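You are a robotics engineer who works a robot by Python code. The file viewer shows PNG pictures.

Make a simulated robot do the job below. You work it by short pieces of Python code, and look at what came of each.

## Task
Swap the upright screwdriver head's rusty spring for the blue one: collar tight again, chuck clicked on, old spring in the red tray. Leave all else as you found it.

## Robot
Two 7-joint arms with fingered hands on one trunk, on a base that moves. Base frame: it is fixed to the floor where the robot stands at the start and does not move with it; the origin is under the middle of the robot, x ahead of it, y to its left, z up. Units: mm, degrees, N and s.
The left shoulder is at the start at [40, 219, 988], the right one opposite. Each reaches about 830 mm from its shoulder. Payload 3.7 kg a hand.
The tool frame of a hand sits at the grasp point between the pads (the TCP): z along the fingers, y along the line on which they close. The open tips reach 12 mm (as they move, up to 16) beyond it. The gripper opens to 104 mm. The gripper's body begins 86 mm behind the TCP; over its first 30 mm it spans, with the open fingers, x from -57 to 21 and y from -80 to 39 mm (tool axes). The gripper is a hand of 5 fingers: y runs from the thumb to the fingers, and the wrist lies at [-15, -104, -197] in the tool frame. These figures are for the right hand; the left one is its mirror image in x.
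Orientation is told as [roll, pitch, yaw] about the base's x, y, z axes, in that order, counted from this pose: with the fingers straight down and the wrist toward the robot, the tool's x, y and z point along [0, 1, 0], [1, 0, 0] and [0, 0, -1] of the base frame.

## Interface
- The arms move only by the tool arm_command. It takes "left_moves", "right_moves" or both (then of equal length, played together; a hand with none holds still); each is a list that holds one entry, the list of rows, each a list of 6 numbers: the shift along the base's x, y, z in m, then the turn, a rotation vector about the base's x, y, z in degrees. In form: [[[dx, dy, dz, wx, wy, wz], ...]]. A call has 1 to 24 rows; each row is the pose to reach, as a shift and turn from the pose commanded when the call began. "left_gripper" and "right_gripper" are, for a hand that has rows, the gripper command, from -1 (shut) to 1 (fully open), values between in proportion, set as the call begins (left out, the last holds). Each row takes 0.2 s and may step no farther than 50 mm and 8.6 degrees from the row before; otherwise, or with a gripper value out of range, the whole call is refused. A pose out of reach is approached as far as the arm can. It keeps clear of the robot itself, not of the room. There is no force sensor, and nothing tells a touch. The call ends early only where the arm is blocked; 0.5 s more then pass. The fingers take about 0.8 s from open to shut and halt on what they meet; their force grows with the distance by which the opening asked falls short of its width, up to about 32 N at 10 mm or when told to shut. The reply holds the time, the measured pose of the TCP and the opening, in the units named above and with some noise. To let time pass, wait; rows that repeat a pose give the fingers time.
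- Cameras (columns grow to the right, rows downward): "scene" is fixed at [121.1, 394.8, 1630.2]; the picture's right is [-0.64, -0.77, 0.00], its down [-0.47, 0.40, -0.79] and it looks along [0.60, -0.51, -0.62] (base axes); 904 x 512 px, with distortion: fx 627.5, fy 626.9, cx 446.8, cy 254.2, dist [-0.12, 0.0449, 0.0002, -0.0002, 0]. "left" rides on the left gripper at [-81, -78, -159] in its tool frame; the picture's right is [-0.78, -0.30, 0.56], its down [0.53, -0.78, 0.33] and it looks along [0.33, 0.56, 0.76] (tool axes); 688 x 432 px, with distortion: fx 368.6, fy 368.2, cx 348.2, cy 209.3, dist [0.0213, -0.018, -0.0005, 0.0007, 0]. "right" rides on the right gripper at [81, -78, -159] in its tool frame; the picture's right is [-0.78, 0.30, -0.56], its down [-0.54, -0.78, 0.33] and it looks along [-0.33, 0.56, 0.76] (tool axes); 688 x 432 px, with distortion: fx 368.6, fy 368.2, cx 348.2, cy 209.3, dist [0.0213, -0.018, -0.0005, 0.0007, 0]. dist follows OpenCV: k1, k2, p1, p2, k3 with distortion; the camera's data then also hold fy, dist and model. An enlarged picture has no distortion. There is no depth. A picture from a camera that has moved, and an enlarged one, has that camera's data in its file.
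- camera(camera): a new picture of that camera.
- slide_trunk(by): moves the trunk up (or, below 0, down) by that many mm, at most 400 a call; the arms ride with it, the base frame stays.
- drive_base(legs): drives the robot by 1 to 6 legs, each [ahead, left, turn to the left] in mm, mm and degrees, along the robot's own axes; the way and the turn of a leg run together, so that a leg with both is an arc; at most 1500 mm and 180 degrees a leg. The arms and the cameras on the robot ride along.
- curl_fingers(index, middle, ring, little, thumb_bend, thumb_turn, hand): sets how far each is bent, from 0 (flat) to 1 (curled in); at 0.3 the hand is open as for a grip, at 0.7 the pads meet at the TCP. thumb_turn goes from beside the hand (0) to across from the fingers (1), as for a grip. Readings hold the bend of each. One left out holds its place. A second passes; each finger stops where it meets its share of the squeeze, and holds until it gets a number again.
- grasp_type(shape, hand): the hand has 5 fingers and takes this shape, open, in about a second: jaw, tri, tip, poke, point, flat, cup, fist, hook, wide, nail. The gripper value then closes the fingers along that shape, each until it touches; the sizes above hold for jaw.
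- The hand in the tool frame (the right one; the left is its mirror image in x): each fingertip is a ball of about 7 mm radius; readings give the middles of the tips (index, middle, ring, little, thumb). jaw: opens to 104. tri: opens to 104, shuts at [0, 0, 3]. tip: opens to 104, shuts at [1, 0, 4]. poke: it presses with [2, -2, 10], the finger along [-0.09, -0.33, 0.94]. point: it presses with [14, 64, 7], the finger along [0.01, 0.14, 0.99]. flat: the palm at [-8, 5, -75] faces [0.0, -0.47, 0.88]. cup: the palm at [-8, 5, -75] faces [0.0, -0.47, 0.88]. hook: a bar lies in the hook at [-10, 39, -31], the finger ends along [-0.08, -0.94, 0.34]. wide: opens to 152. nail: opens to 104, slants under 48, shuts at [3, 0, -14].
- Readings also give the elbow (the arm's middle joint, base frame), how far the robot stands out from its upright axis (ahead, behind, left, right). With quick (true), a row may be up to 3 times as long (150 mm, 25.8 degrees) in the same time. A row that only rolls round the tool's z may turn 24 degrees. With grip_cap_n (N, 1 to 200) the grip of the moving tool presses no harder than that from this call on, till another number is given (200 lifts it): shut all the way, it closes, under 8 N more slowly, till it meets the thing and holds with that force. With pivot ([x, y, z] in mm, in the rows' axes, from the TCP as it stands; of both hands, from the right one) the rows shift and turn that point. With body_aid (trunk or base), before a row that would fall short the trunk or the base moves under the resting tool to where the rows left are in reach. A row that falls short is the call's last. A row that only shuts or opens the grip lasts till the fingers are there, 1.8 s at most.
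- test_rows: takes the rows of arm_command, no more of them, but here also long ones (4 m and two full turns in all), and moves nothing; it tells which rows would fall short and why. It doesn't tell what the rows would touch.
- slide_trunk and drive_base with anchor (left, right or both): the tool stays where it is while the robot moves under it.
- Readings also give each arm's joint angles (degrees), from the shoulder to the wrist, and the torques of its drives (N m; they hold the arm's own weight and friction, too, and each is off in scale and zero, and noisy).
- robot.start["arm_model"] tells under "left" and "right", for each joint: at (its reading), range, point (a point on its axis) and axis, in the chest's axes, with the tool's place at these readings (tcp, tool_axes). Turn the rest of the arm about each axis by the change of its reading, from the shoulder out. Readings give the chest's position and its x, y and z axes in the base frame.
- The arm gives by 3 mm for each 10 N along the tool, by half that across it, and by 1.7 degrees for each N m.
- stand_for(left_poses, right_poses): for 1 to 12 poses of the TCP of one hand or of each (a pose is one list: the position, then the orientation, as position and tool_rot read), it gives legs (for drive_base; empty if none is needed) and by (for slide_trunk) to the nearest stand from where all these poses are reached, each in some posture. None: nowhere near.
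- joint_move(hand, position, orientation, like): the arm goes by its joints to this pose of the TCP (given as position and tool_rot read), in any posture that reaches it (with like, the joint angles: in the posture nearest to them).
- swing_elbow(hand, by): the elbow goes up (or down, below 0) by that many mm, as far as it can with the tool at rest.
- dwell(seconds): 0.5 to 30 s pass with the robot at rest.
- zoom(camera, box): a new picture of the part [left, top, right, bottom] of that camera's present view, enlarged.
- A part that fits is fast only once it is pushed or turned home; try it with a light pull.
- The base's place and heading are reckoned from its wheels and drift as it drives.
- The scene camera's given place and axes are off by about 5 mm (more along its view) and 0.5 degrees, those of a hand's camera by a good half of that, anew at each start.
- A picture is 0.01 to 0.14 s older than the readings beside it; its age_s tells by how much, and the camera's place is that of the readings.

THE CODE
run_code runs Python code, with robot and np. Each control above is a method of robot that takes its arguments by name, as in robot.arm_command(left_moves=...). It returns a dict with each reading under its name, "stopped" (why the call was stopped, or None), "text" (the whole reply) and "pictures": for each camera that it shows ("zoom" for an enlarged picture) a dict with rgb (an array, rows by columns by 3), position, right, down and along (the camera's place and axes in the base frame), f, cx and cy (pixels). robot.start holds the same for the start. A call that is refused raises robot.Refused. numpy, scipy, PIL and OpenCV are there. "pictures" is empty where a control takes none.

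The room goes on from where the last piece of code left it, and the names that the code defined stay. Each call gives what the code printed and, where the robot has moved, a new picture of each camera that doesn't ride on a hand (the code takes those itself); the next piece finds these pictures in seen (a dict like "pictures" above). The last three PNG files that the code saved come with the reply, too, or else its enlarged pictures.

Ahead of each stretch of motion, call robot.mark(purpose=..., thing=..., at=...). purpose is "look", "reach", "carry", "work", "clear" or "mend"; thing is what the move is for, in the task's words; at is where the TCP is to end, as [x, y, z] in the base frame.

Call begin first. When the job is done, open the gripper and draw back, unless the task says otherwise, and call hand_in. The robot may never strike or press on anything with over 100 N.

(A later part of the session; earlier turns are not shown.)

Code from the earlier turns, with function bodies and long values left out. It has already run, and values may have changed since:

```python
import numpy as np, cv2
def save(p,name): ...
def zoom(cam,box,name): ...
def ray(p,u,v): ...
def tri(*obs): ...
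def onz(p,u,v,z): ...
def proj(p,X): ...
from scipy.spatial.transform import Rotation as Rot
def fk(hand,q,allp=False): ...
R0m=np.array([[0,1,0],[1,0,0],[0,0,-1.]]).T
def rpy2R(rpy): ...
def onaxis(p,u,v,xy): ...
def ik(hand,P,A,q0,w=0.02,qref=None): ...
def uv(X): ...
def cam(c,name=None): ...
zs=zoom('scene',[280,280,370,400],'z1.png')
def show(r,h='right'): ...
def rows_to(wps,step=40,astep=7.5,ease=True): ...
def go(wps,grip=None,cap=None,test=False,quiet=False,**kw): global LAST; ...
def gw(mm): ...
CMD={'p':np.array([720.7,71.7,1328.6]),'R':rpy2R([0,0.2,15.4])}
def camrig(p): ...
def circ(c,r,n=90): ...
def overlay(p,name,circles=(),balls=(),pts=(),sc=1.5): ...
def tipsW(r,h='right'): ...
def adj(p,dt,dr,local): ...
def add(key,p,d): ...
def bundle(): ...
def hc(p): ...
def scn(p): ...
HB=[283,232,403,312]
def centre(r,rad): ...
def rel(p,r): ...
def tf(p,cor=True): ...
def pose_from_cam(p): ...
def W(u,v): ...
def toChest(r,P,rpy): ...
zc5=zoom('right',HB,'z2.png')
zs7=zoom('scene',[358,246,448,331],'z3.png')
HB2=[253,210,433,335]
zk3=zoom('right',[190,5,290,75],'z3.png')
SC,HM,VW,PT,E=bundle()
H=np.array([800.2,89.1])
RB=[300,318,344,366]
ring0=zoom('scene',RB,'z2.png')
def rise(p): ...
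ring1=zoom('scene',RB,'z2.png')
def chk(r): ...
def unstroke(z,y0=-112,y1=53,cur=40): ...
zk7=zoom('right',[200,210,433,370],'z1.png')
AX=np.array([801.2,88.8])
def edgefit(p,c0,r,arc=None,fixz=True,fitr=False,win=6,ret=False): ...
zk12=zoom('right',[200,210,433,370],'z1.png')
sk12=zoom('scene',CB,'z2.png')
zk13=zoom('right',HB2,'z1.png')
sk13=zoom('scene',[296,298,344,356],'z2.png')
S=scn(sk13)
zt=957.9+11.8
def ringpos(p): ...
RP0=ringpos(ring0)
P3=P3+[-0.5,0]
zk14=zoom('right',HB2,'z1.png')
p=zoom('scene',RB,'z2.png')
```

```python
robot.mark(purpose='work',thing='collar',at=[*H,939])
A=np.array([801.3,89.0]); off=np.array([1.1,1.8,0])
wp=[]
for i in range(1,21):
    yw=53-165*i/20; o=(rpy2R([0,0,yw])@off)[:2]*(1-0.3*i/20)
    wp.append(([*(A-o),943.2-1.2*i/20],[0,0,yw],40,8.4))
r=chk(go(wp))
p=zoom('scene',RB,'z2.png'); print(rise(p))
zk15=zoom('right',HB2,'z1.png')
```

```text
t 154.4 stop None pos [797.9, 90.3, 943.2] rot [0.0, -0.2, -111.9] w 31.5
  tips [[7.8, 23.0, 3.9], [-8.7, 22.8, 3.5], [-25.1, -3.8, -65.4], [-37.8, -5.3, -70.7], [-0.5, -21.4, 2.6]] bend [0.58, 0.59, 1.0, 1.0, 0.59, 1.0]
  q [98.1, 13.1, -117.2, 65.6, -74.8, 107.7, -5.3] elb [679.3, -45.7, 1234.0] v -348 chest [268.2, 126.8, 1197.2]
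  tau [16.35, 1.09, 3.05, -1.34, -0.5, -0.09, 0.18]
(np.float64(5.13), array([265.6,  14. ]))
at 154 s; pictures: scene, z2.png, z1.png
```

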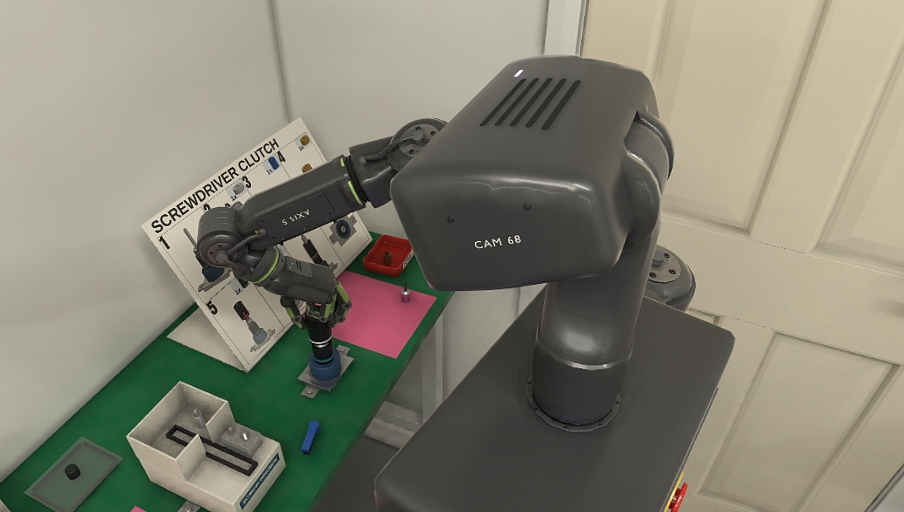

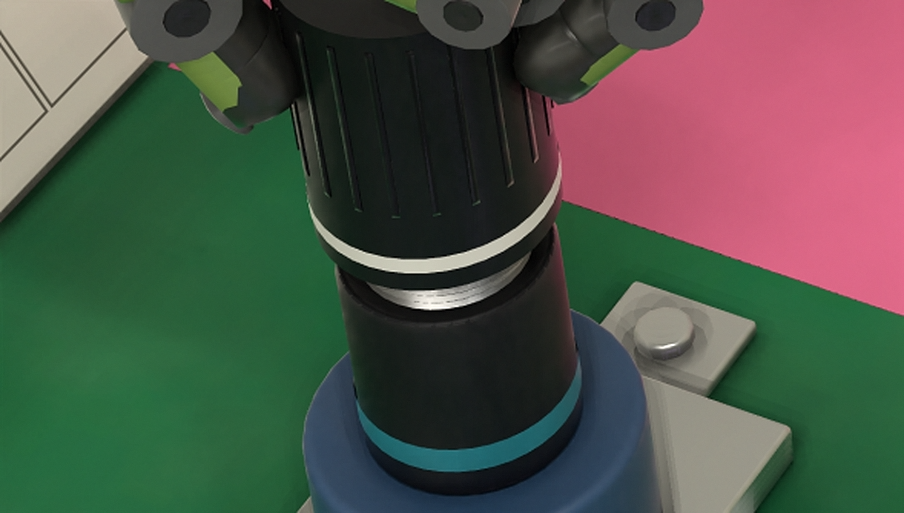

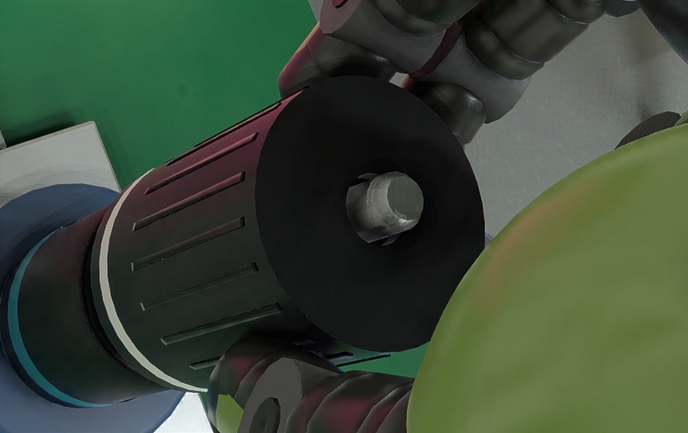

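```python
A2=np.array([800.9,88.9])
def instroke(z,y0=53,y1=-112,cap=18):
    cur=Rot.from_matrix(CMD['R']@R0m.T).as_euler('xyz',degrees=True)[2]
    chk(go([([*A2,z],[0,0,cur+3],40,8),([*A2,z],[0,0,y0],40,21)],grip=gw(53),quiet=True))
    chk(go([([*A2,z],None)],grip=-1,cap=cap,quiet=True))
    r=chk(go([([*A2,z-0.8],[0,0,y0-8],40,8.1),([*A2,z-0.8],[0,0,y1],40,16)],quiet=True))
    p=zoom('scene',RB,'z2.png'); rs=rise(p)
    print(r['clock'],r['right_position'],r['right_gripper_width'],r['right_joint angles'],rs)
    return rs[0]
h=5.13
for i in range(7):
    h2=instroke(939+h); d=h-h2; h=h2
    if d<0.45 or h<0.75: break
zk15=zoom('right',HB2,'z1.png')
```

```text
161.2 [799.8, 87.3, 944.5] 28.3 [97.2, 13.7, -115.4, 65.8, -76.3, 108.8, -4.6] (np.float64(4.48), array([268.7,  14. ]))
167.5 [798.8, 88.6, 944.8] 26.1 [97.8, 13.6, -116.4, 66.0, -75.5, 108.1, -4.8] (np.float64(3.83), array([271.8,  14. ]))
174.6 [800.1, 87.2, 942.5] 27.9 [99.4, 12.9, -119.7, 66.1, -72.9, 106.2, -5.1] (np.float64(3.19), array([274.9,  13. ]))
181.1 [800.6, 87.6, 942.2] 26.5 [97.5, 13.8, -115.7, 66.0, -76.4, 108.8, -4.4] (np.float64(2.53), array([278.1,  14. ]))
187.9 [799.3, 89.1, 942.0] 28.7 [98.9, 13.0, -118.8, 66.1, -73.7, 106.6, -5.0] (np.float64(1.89), array([281.2,  14. ]))
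195.1 [800.8, 87.5, 941.9] 26.9 [98.3, 13.3, -117.5, 66.0, -74.8, 107.6, -4.9] (np.float64(1.22), array([284.3,  14. ]))
201.8 [799.2, 88.8, 939.7] 28.5 [97.6, 13.3, -116.9, 65.5, -75.2, 108.0, -4.6] (np.float64(0.63), array([287.2,  14. ]))
at 202 s; pictures: scene, z2.png, z1.png
```

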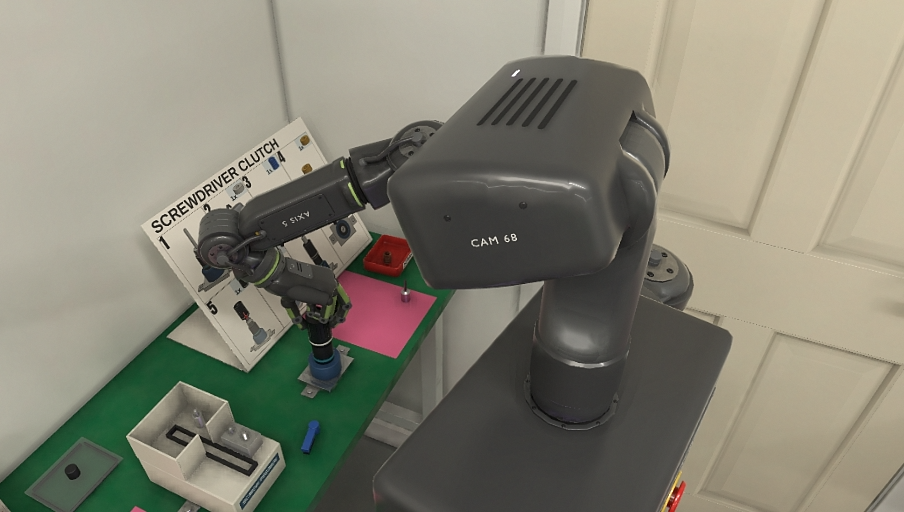

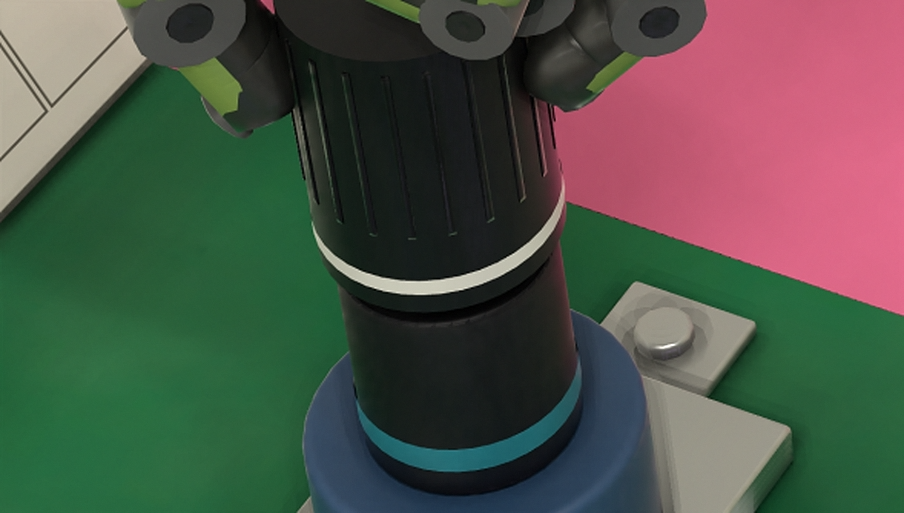

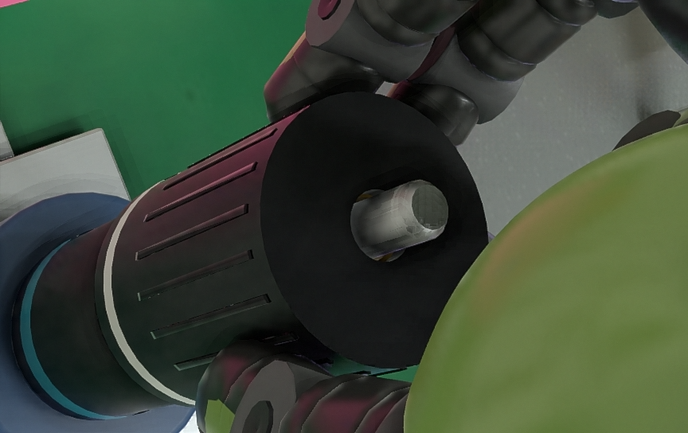

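```python
def ribs(p):
    # phase of the ribs (degrees of collar angle) from the scene picture
    S=scn(p); from scipy.ndimage import map_coordinates
    g=p['rgb'].astype(float).mean(2); a=np.arange(110,205,0.25)
    prof=0
    for z in np.arange(919,932,1.):
        q=proj(S,np.stack([H[0]+19.5*np.cos(np.radians(a)),H[1]+19.5*np.sin(np.radians(a)),z+0*a],1))
        prof=prof+map_coordinates(g,[q[:,1],q[:,0]],order=1)
    from scipy.ndimage import gaussian_filter1d as gf
    e=np.abs(prof-gf(prof,8)); e=(e-e.mean())*np.hanning(len(e))
    Ns=np.arange(16,26); amp=[abs((e*np.exp(1j*np.radians(a)*N)).sum()) for N in Ns]; N=Ns[np.argmax(amp)]
    return int(N),round(float(np.degrees(np.angle((e*np.exp(1j*np.radians(a)*20)).sum()))/20)%18,1)
print('old',ribs(ring0))
h=instroke(939.6,y0=53,y1=-82,cap=200)
p=zoom('scene',RB,'z2.png'); print(ribs(p))
z=CMD['p'][2]
for yw in (-94,-106,-118):
    r=chk(go([([*A2,z],[0,0,yw],40,6)],quiet=True))
    p=zoom('scene',RB,'z2.png'); print(yw,r['right_tool_rot'],r['right_position'],rise(p),ribs(p),r['right_joint torques'],r['right_fingertips'])
zk16=zoom('right',HB2,'z1.png')
```

```text
old (20, 7.9)
208.2 [800.3, 89.4, 940.0] 23.0 [98.4, 17.8, -114.2, 81.8, -92.4, 105.0, -21.5] (np.float64(0.13), array([289.6,  14. ]))
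(20, 7.5)
-94 [0.3, -0.6, -94.4] [800.7, 89.3, 940.0] (np.float64(0.08), array([289.8,  14. ])) (20, 15.7) [15.04, -0.5, 3.56, 0.63, 1.4, 1.34, 0.06] [[9.2, 20.3, 4.0], [-11.1, 21.2, 4.2], [-24.3, -3.8, -66.4], [-37.4, -5.6, -69.8], [-1.7, -22.0, 2.9]]
-106 [0.2, -0.6, -106.1] [802.7, 86.5, 939.9] (np.float64(0.03), array([290.1,  14. ])) (20, 8.7) [14.95, -0.9, 4.11, 1.4, 1.86, 1.31, -0.04] [[8.7, 18.9, 4.1], [-10.1, 20.8, 3.9], [-24.3, -3.8, -66.4], [-37.4, -5.6, -69.8], [-4.2, -21.5, 2.0]]
-118 [0.2, -0.3, -118.1] [801.7, 86.1, 939.1] (np.float64(-0.01), array([290.3,  14. ])) (20, 16.1) [15.15, -2.02, 4.31, 1.07, 2.06, 1.06, 0.03] [[8.7, 18.9, 4.1], [-10.1, 20.8, 3.9], [-24.3, -3.8, -66.4], [-37.4, -5.6, -69.8], [-4.2, -22.7, 1.7]]
at 211 s; pictures: scene, z2.png, z1.png
```

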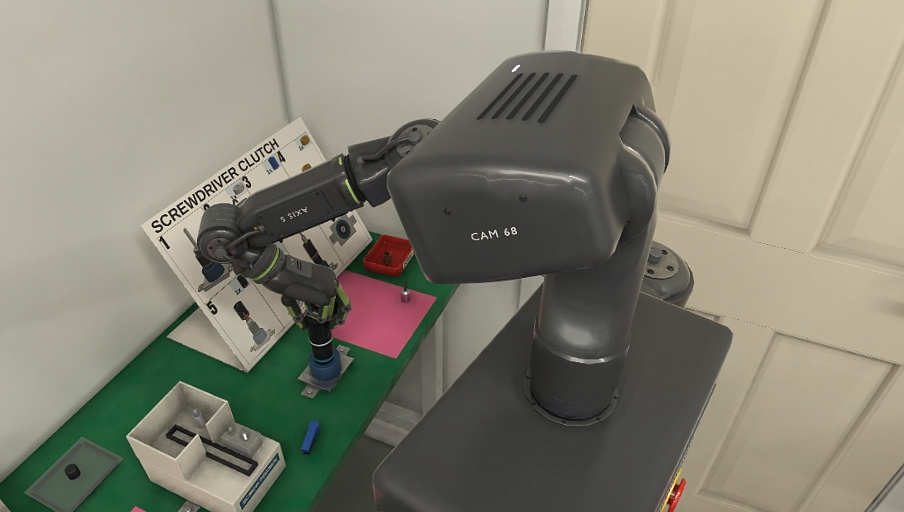

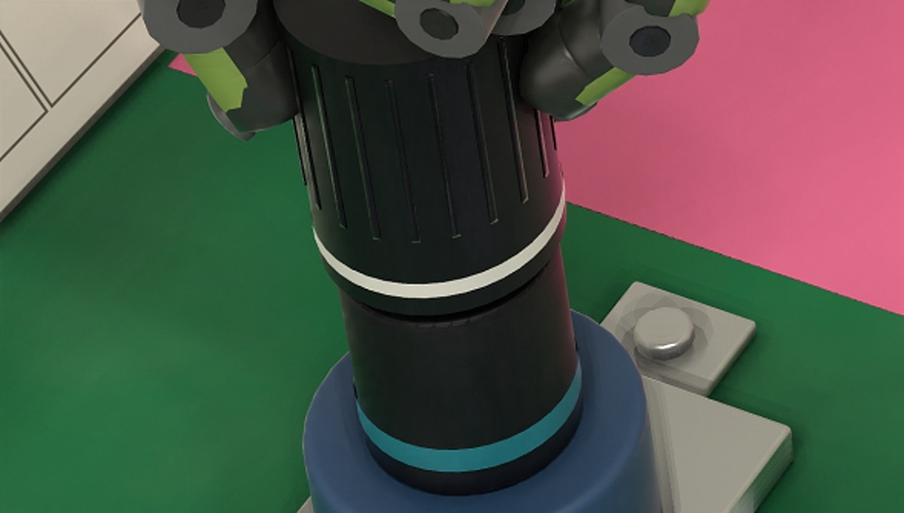

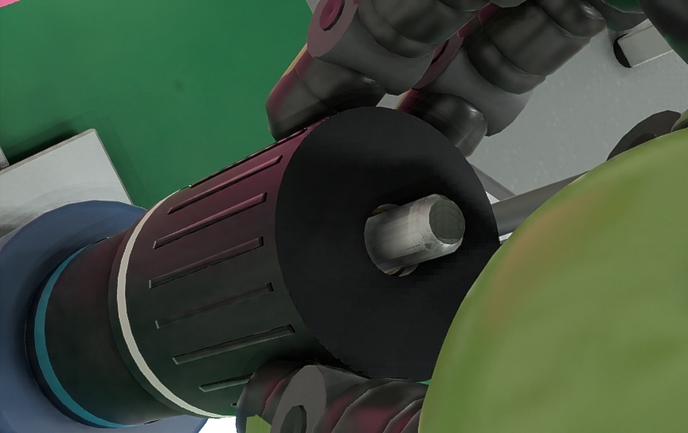

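```python
go([([*A2,z],[0,0,-142],40,6)],test=True)
prev=16.1
for yw in (-128,-138):
    r=chk(go([([*A2,z],[0,0,yw],40,5)],quiet=True))
    p=zoom('scene',RB,'z2.png'); ph=ribs(p)[1]; print(yw,r['right_tool_rot'],r['right_position'],rise(p),ph,r['right_joint torques'],r['right_fingertips'],r['right_joint angles'])
    d=(prev-ph+3)%18-3; prev=ph; print('turned',d)
    if d<2.5: break
zk16=zoom('right',HB2,'z1.png')
```

```text
4 every row is in reach
right fingertips at the last pose, as now bent (base frame): [[790.0, 70.0, 935.0], [777.0, 83.0, 935.0], [787.0, 111.0, 1005.0], [781.0, 121.0, 1009.0], [815.0, 106.0, 937.0]]
-128 [0.3, -0.4, -127.8] [801.5, 85.8, 939.4] (np.float64(-0.02), array([290.3,  14. ])) 12.1 [15.38, -1.49, 4.3, 0.86, 2.25, 0.91, 0.12] [[5.7, 18.6, 4.0], [-10.1, 20.8, 3.9], [-24.3, -3.8, -66.4], [-37.4, -5.6, -69.8], [-5.9, -22.6, 1.8]] [96.4, 12.6, -117.7, 58.4, -67.9, 108.6, 4.2]
turned 4.000000000000002
-138 [0.5, -0.4, -137.3] [800.9, 86.3, 940.1] (np.float64(-0.01), array([290.3,  14. ])) 12.0 [15.81, -1.45, 5.05, -0.09, 2.22, 0.55, 0.35] [[7.5, 18.7, 3.7], [-8.1, 21.4, 4.2], [-24.3, -3.8, -66.4], [-37.4, -5.6, -69.8], [-8.4, -23.1, 2.0]] [95.2, 12.7, -116.6, 54.5, -64.3, 109.4, 10.5]
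turned 0.09999999999999964
at 212 s; pictures: scene, z2.png, z1.png
```

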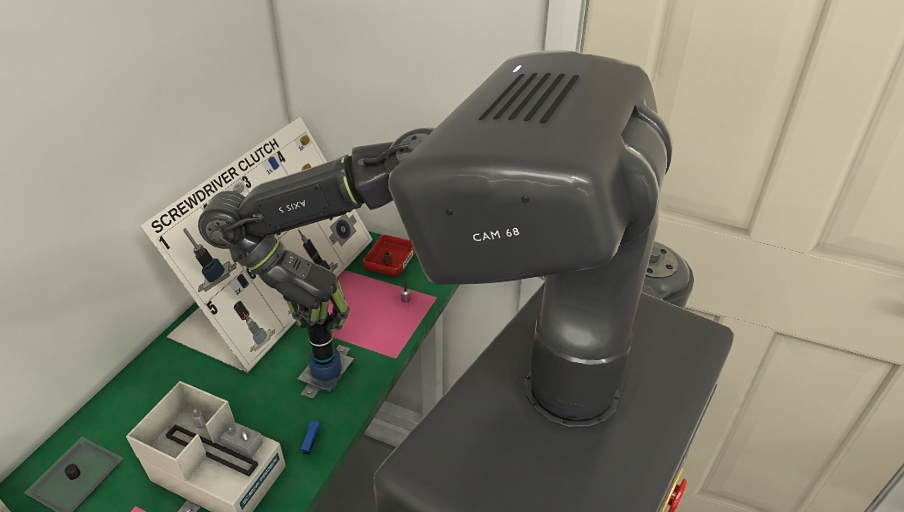

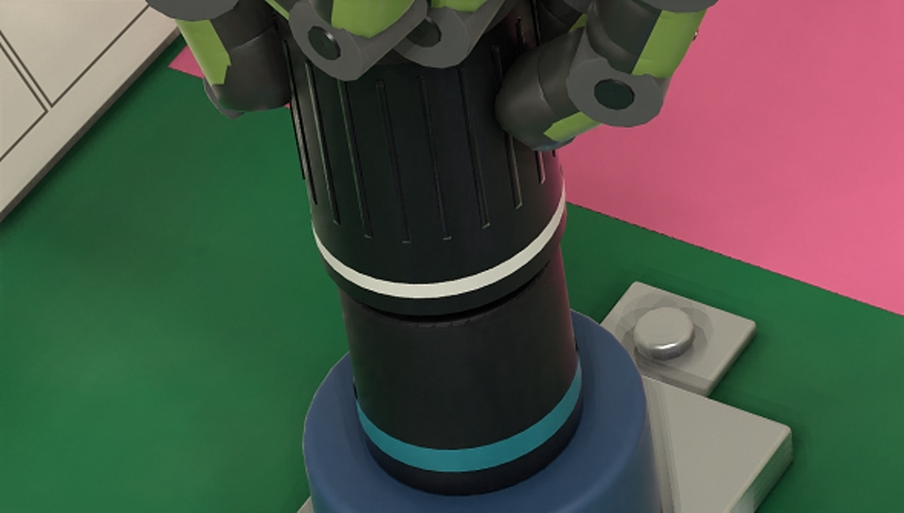

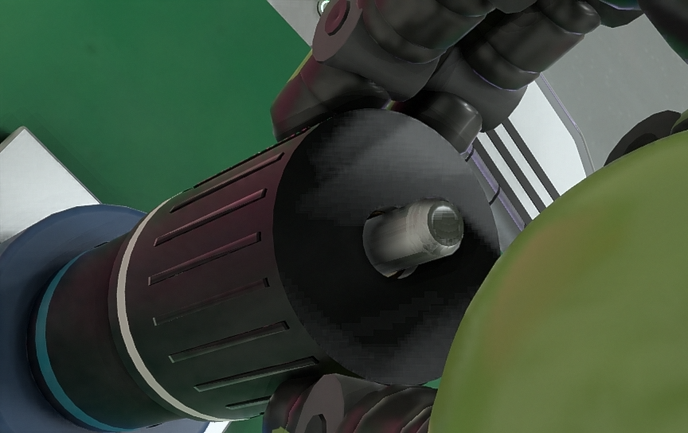

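```python
r=chk(go([([*A2,z],[0,0,-146],40,4)]))
p=zoom('scene',RB,'z2.png'); print(rise(p),ribs(p))
```

```text
t 213.1 stop None pos [800.9, 85.7, 939.0] rot [0.2, -0.8, -144.5] w 22.2
  tips [[7.0, 19.1, 4.4], [-9.3, 19.9, 4.0], [-24.3, -3.8, -66.4], [-37.4, -5.6, -69.8], [-10.2, -23.4, 1.7]] bend [0.61, 0.6, 1.0, 1.0, 0.58, 1.0]
  q [94.3, 12.9, -115.7, 51.7, -61.5, 110.0, 15.3] elb [680.3, -44.2, 1214.2] v -348 chest [270.3, 125.0, 1198.9]
  tau [16.68, -0.8, 4.68, -0.82, 1.78, 0.32, 0.62]
(np.float64(-0.01), array([290.3,  14. ])) (21, 12.0)
at 213 s; pictures: scene, z2.png
```

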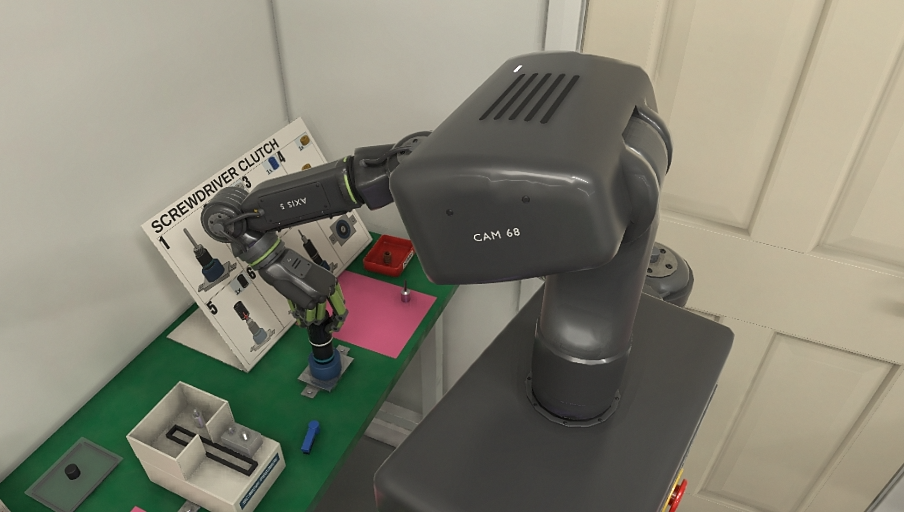

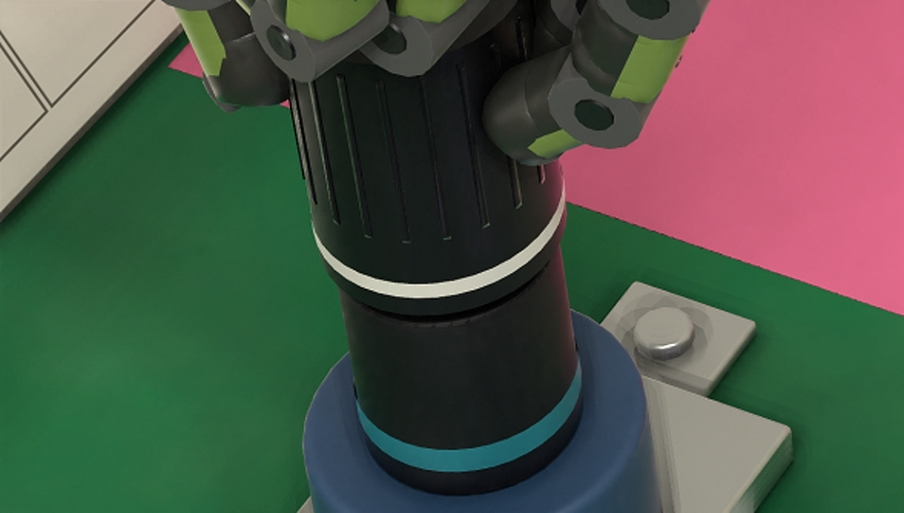

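```python
print(tri((hc(zc5),610,218),(scn(zs7),464,199),(hc(zk3),291,73)), onz(hc(zc5),408,283,846), onz(tf(zc5),408,283,836.5-846))
CK=tri((hc(zc5),610,218),(scn(zs7),464,199),(hc(zk3),291,73))[0][:2]+[1.0,0.1]; print(CK)
robot.mark(purpose='clear',thing='collar',at=[*H,985])
r=go([([*A2,z],[0,0,-144.5])],grip=gw(52),quiet=True); print(r['right_gripper_width'])
wp=[([*A2,982],[0,0,-111.5]),([815,40,988],[0,0,-78.5]),([845,-65,950],[0,0,-20.5]),([*CK,895],[0,0,12.5]),([*CK,880],[0,0,15])]
go(wp,test=True,astep=8.3)
```

```text
(array([ 861.4, -126.7,  873. ]), [0.5, 0.4, 0.3]) [ 860.6 -125.8  846. ] [-4.1 -1.4 -9.5]
[ 862.4 -126.6]
53.0
20 every row is in reach
right fingertips at the last pose, as now bent (base frame): [[890.0, -110.0, 876.0], [895.0, -127.0, 876.0], [860.0, -153.0, 936.0], [863.0, -165.0, 944.0], [828.0, -137.0, 877.0]]
at 215 s; pictures: scene
```

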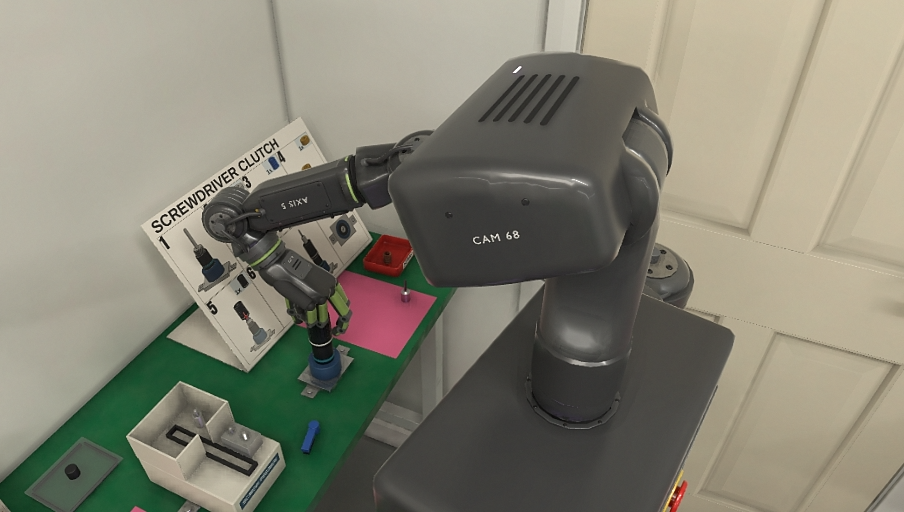

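```python
r=chk(go(wp[:1],astep=8.3,quiet=True))
robot.mark(purpose='reach',thing='chuck',at=[*CK,837])
r=chk(go(wp[1:]+[([*CK,837],None,15)],astep=8.3,grip=gw(32)))
zc6=zoom('right',HB,'z1.png'); print(pose_from_cam(zc6))
zs7b=zoom('scene',[358,246,448,331],'z2.png')
pp=zoom('scene',RB,'z3.png'); print(rise(pp),ribs(pp))
```

```text
t 221.4 stop None pos [859.9, -127.2, 837.1] rot [-0.1, 0.3, 14.9] w 30.0
  tips [[9.2, 21.1, 4.4], [-9.1, 22.9, 3.8], [-25.3, -7.4, -55.0], [-36.2, -8.1, -62.9], [0.2, -23.9, 2.5]] bend [0.58, 0.58, 0.95, 0.96, 0.58, 1.0]
  q [92.1, 69.1, -123.1, 95.8, -127.0, 29.7, -126.7] elb [564.2, -323.0, 1188.1] v -543 chest [270.2, 124.3, 1193.9]
  tau [10.6, 0.03, 4.58, 0.6, -0.27, -0.46, 0.14]
(array([ 862.3, -124.5,  836.2]), array([-1.000e-02,  4.000e-02,  1.498e+01]))
(np.float64(-0.0), array([290.2,  14. ])) (20, 12.1)
at 221 s; pictures: scene, z1.png, z2.png, z3.png
```

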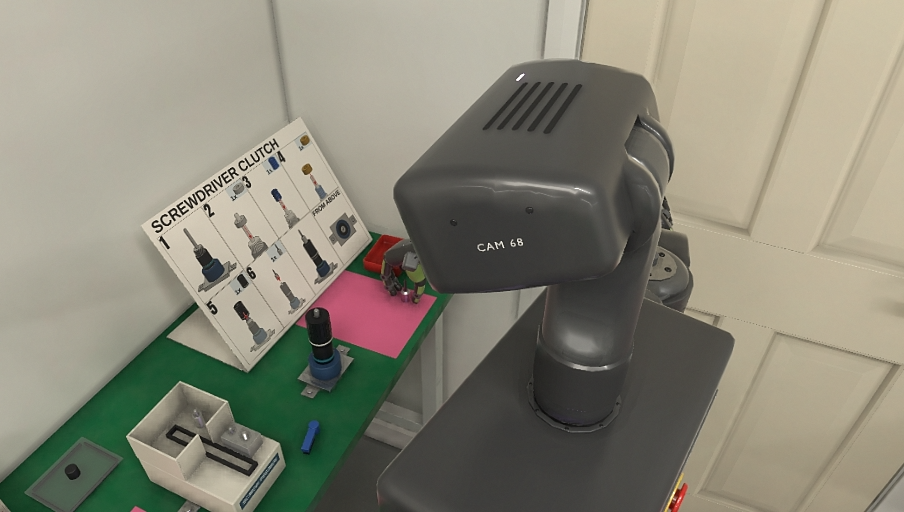

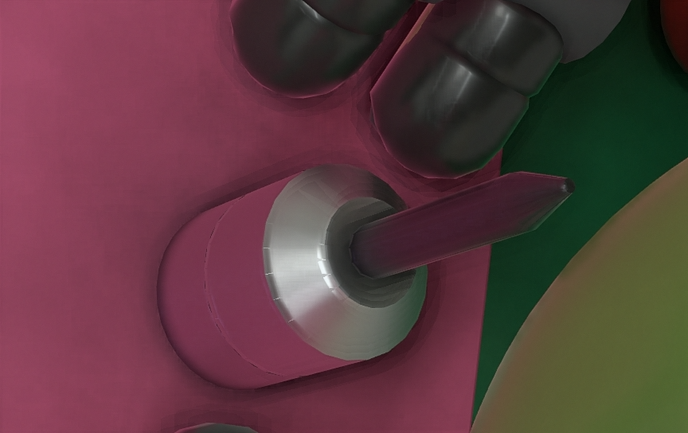

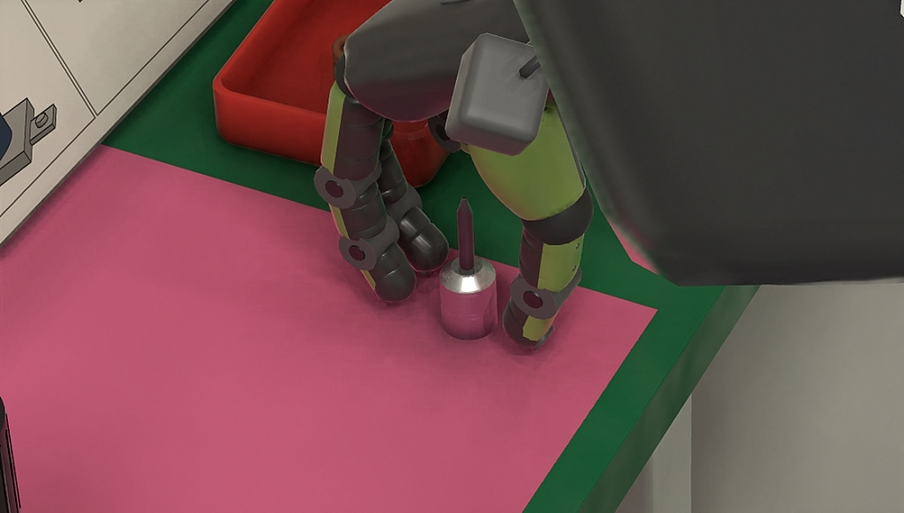

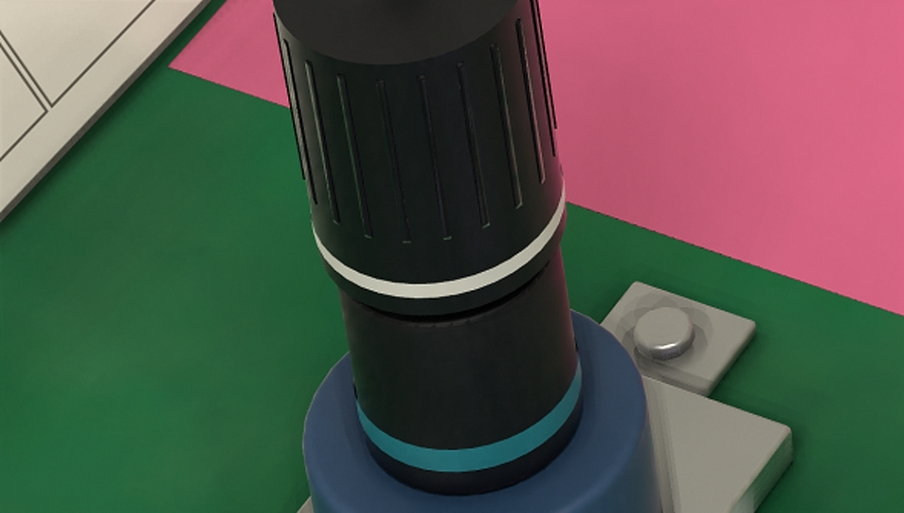

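```python
c=onz(tf(zc6),372,252,836.8-846); print(c,onz(tf(zc6),568,186,836.8-874.5))
CK2=CK+(rpy2R([0,0,15])@np.array([c[0],c[1]-1.5,0]))[:2]; print(CK2-CK)
r=go([([*CK2,837],None)],grip=gw(22),cap=8,quiet=True)
r=go([([*CK2,837],None)],grip=gw(5),cap=8)
if r['right_gripper_width']>16: r=go([([*CK2,837],None)],grip=gw(5),cap=8)
zc7=zoom('right',HB,'z3.png')
robot.mark(purpose='carry',thing='chuck',at=[*H,969])
P4=AX-(rpy2R([0,0,40])@np.array([0,1.8,0]))[:2]
r=chk(go([([*CK2,853],None,8),([848,-85,915],[0,0,22],38),([825,-10,978],[0,0,32],42),([806,58,998],[0,0,39],38),([*P4,994],[0,0,40],32),([*P4,985],None,5)]))
zc8=zoom('right',HB,'z1.png'); print(pose_from_cam(zc8))
KB=[294,272,338,328]
sc8=zoom('scene',KB,'z2.png')
```

```text
[ 0.2 -0.5 -9.2] [  0.8  -1.  -37.7]
[-1.98361546 -0.32445292]
t 222.9 stop None pos [859.4, -128.3, 838.4] rot [0.0, 0.3, 14.9] w 10.9
  tips [[8.8, 11.2, 4.1], [-7.7, 12.6, 4.1], [-25.4, -6.7, -57.1], [-36.3, -8.3, -63.7], [0.5, -13.9, 2.2]] bend [0.66, 0.65, 0.96, 0.97, 0.65, 1.0]
  q [92.2, 69.5, -123.1, 96.2, -127.1, 29.8, -126.7] elb [562.0, -326.6, 1189.6] v -546 chest [270.3, 124.3, 1193.9]
  tau [10.34, 0.2, 4.04, 0.08, -0.52, -0.37, 0.17]
t 225.7 stop None pos [797.7, 87.7, 984.9] rot [0.1, 0.0, 39.9] w 9.9
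  tips [[8.8, 11.2, 4.1], [-8.7, 13.9, 3.6], [-25.8, -3.1, -64.8], [-37.8, -5.8, -69.8], [0.0, -12.8, 3.1]] bend [0.67, 0.66, 1.0, 1.0, 0.66, 1.0]
  q [107.3, 52.9, -114.1, 112.7, -110.4, 47.3, -134.7] elb [619.1, -257.6, 1248.7] v -510 chest [269.3, 125.2, 1195.4]
  tau [12.48, -0.14, 4.76, 0.06, -0.59, -0.59, 0.2]
(array([799.3,  89. , 984.6]), array([ 0.05, -0.08, 39.87]))
at 226 s; pictures: scene, z3.png, z1.png, z2.png
```

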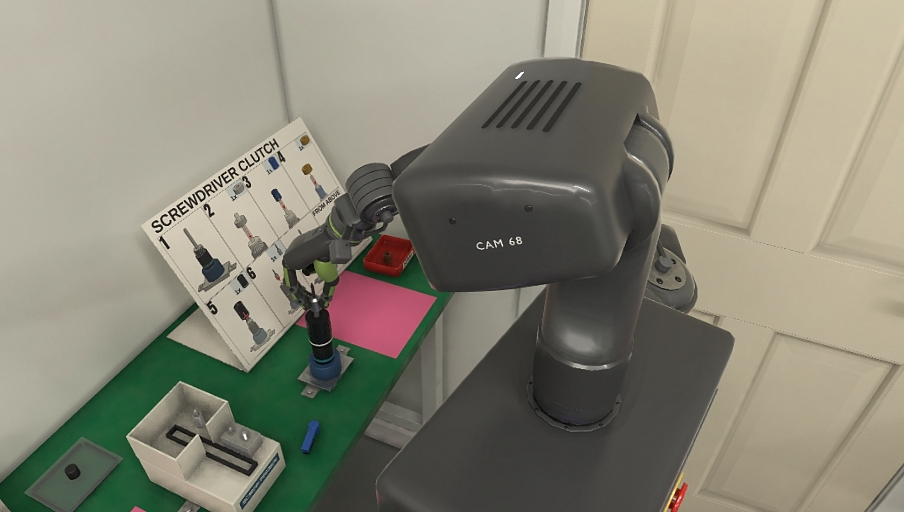

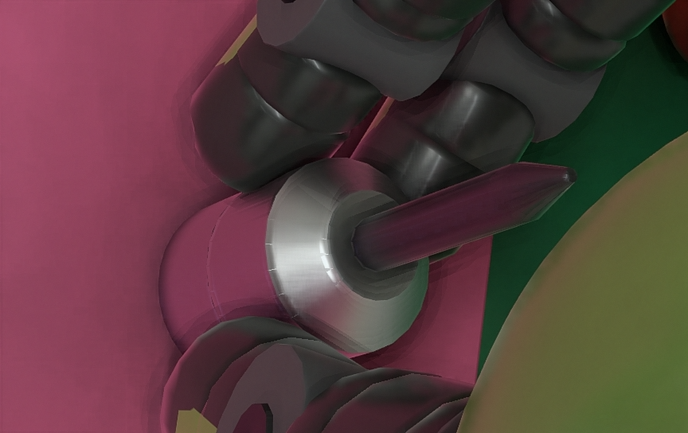

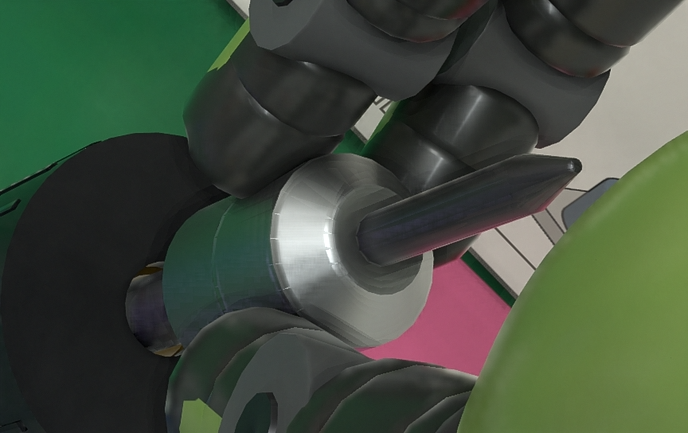

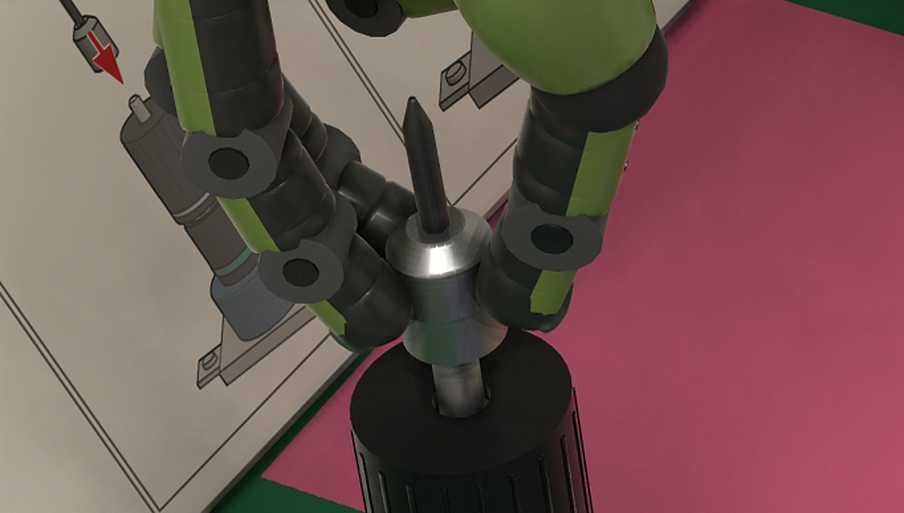

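```python
S=scn(sc8); zt=984.8
print('scene tip',onz(S,413,98,zt+37.7),'top',edgefit(S,[*onz(S,435,226,zt+9.2)[:2],zt+9.2],5.2,fitr=True,win=3),'bottom',edgefit(S,[*onz(S,452,326,zt-16.2)[:2],zt-16.2],9.0,arc=[(110,210)],win=6))
print('collar',edgefit(S,[*H,951.3],19.3,arc=[(90,260)],win=5))
Tt=tf(zc8)
print('tool tip',onz(Tt,577,166,-37.7),'top',edgefit(Tt,[*onz(Tt,379,241,-9.2)[:2],-9.2],5.2,fitr=True,win=3),'shoulder',edgefit(Tt,[*onz(Tt,379,241,-9.2)[:2],-5.2],9,fitr=True,win=5),'bottom',edgefit(Tt,[*onz(Tt,379,241,-9.2)[:2],16.2],9,arc=[(-100,10)],win=5))
print('collar in tool',edgefit(Tt,[0,1.5,zt-951.3],19.3,arc=[(-90,70)],win=12))
T6=tf(zc6); print('standing: top',edgefit(T6,[0.2,-0.5,-9.2],5.2,fitr=True,win=3),'shoulder',edgefit(T6,[0.2,-0.5,-5.2],9,fitr=True,win=5),'bottom',edgefit(T6,[0.2,-0.5,16.2],9,arc=[(-100,10)],win=5))
overlay(S,'z2.png',[((*H,951.3),19.3),((*H,zt-16.2),9),((*H,zt+9.2),5.2),((*H,zt+5.2),9)],pts=[(*H,zt+37.7)])
```

```text
scene tip [ 797.4   90.2 1022.5] top (array([797.99,  89.78, 994.  ]), np.float64(4.96), 0.49) bottom (array([799.08,  88.97, 968.6 ]), 9.0, 0.24)
collar (array([801.16,  88.99, 951.3 ]), 19.3, 0.28)
tool tip [  0.5   0.9 -37.7] top (array([-0.02,  0.95, -9.2 ]), np.float64(4.91), 0.43) shoulder (array([-0.02,  0.82, -5.2 ]), np.float64(8.89), 0.5) bottom (array([-0.96,  0.43, 16.2 ]), 9, 1.32)
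collar in tool (array([ 1.69, -0.33, 33.5 ]), 19.3, 0.46)
standing: top (array([ 0.25, -0.45, -9.2 ]), np.float64(4.93), 0.27) shoulder (array([ 0.25, -0.47, -5.2 ]), np.float64(8.9), 0.25) bottom (array([-0.08, -0.06, 16.2 ]), 9, 1.16)
at 226 s; pictures: z2.png
```

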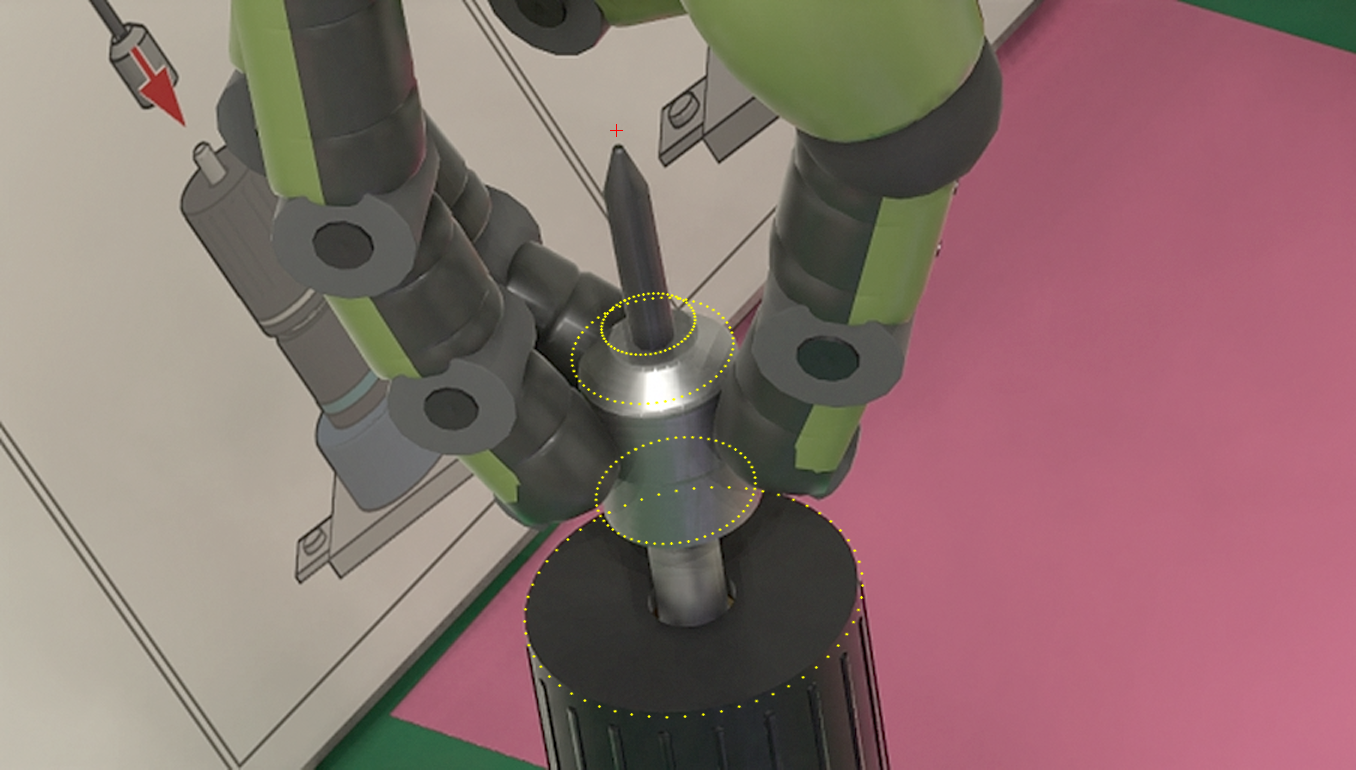

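```python
S7=scn(zs7b)
b=edgefit(S7,[861.4,-126.7,820.8],8.95,arc=[(75,215)],win=6); print('bottom',b)
xy=b[0][:2]
print('tip',onaxis(S7,464,199,xy)[0],'top',edgefit(S7,[*xy,844.5],4.95,fixz=True,win=3),'shoulder',edgefit(S7,[*xy,841],8.9,win=3))
S1=scn(zs)
print('orig tip',onaxis(S1,403,40,H)[0],'shoulder',edgefit(S1,[*H,973],8.9,win=3),'bottom',edgefit(S1,[*H,953],8.95,arc=[(90,220)],win=4))
zc9=zoom('right',[150,230,410,400],'z3.png')
Hc=hc(zc9)
overlay(Hc,'z1.png',[((*H,951.3),19.3),((*H,951.3),5.3),((*H,906.5),19.5),((*H,zt-16.2),9),((*H,zt+7.5),5),((*H,zt+4),8.9)],pts=[PT[k] for k in ('bolt1','bolt2','pl1','pl2','pl3')]+[(*H,zt+36)],sc=2)
overlay(S7,'z2.png',[((*xy,820.8),8.95),((*xy,841),8.9),((*xy,844.5),4.95)],pts=[(*xy,873)],sc=2)
```

```text
bottom (array([ 861.82, -127.26,  820.8 ]), 8.95, 0.21)
tip [ 861.7 -127.4  872.2] top (array([ 862.1 , -127.45,  844.5 ]), 4.95, 0.28) shoulder (array([ 861.56, -127.19,  841.  ]), 8.9, 0.51)
orig tip [ 800.1   88.9 1006.6] shoulder (array([802.11,  88.49, 973.  ]), 8.9, 0.25) bottom (array([801.92,  88.64, 953.  ]), 8.95, 0.24)
at 226 s; pictures: z3.png, z1.png, z2.png
```

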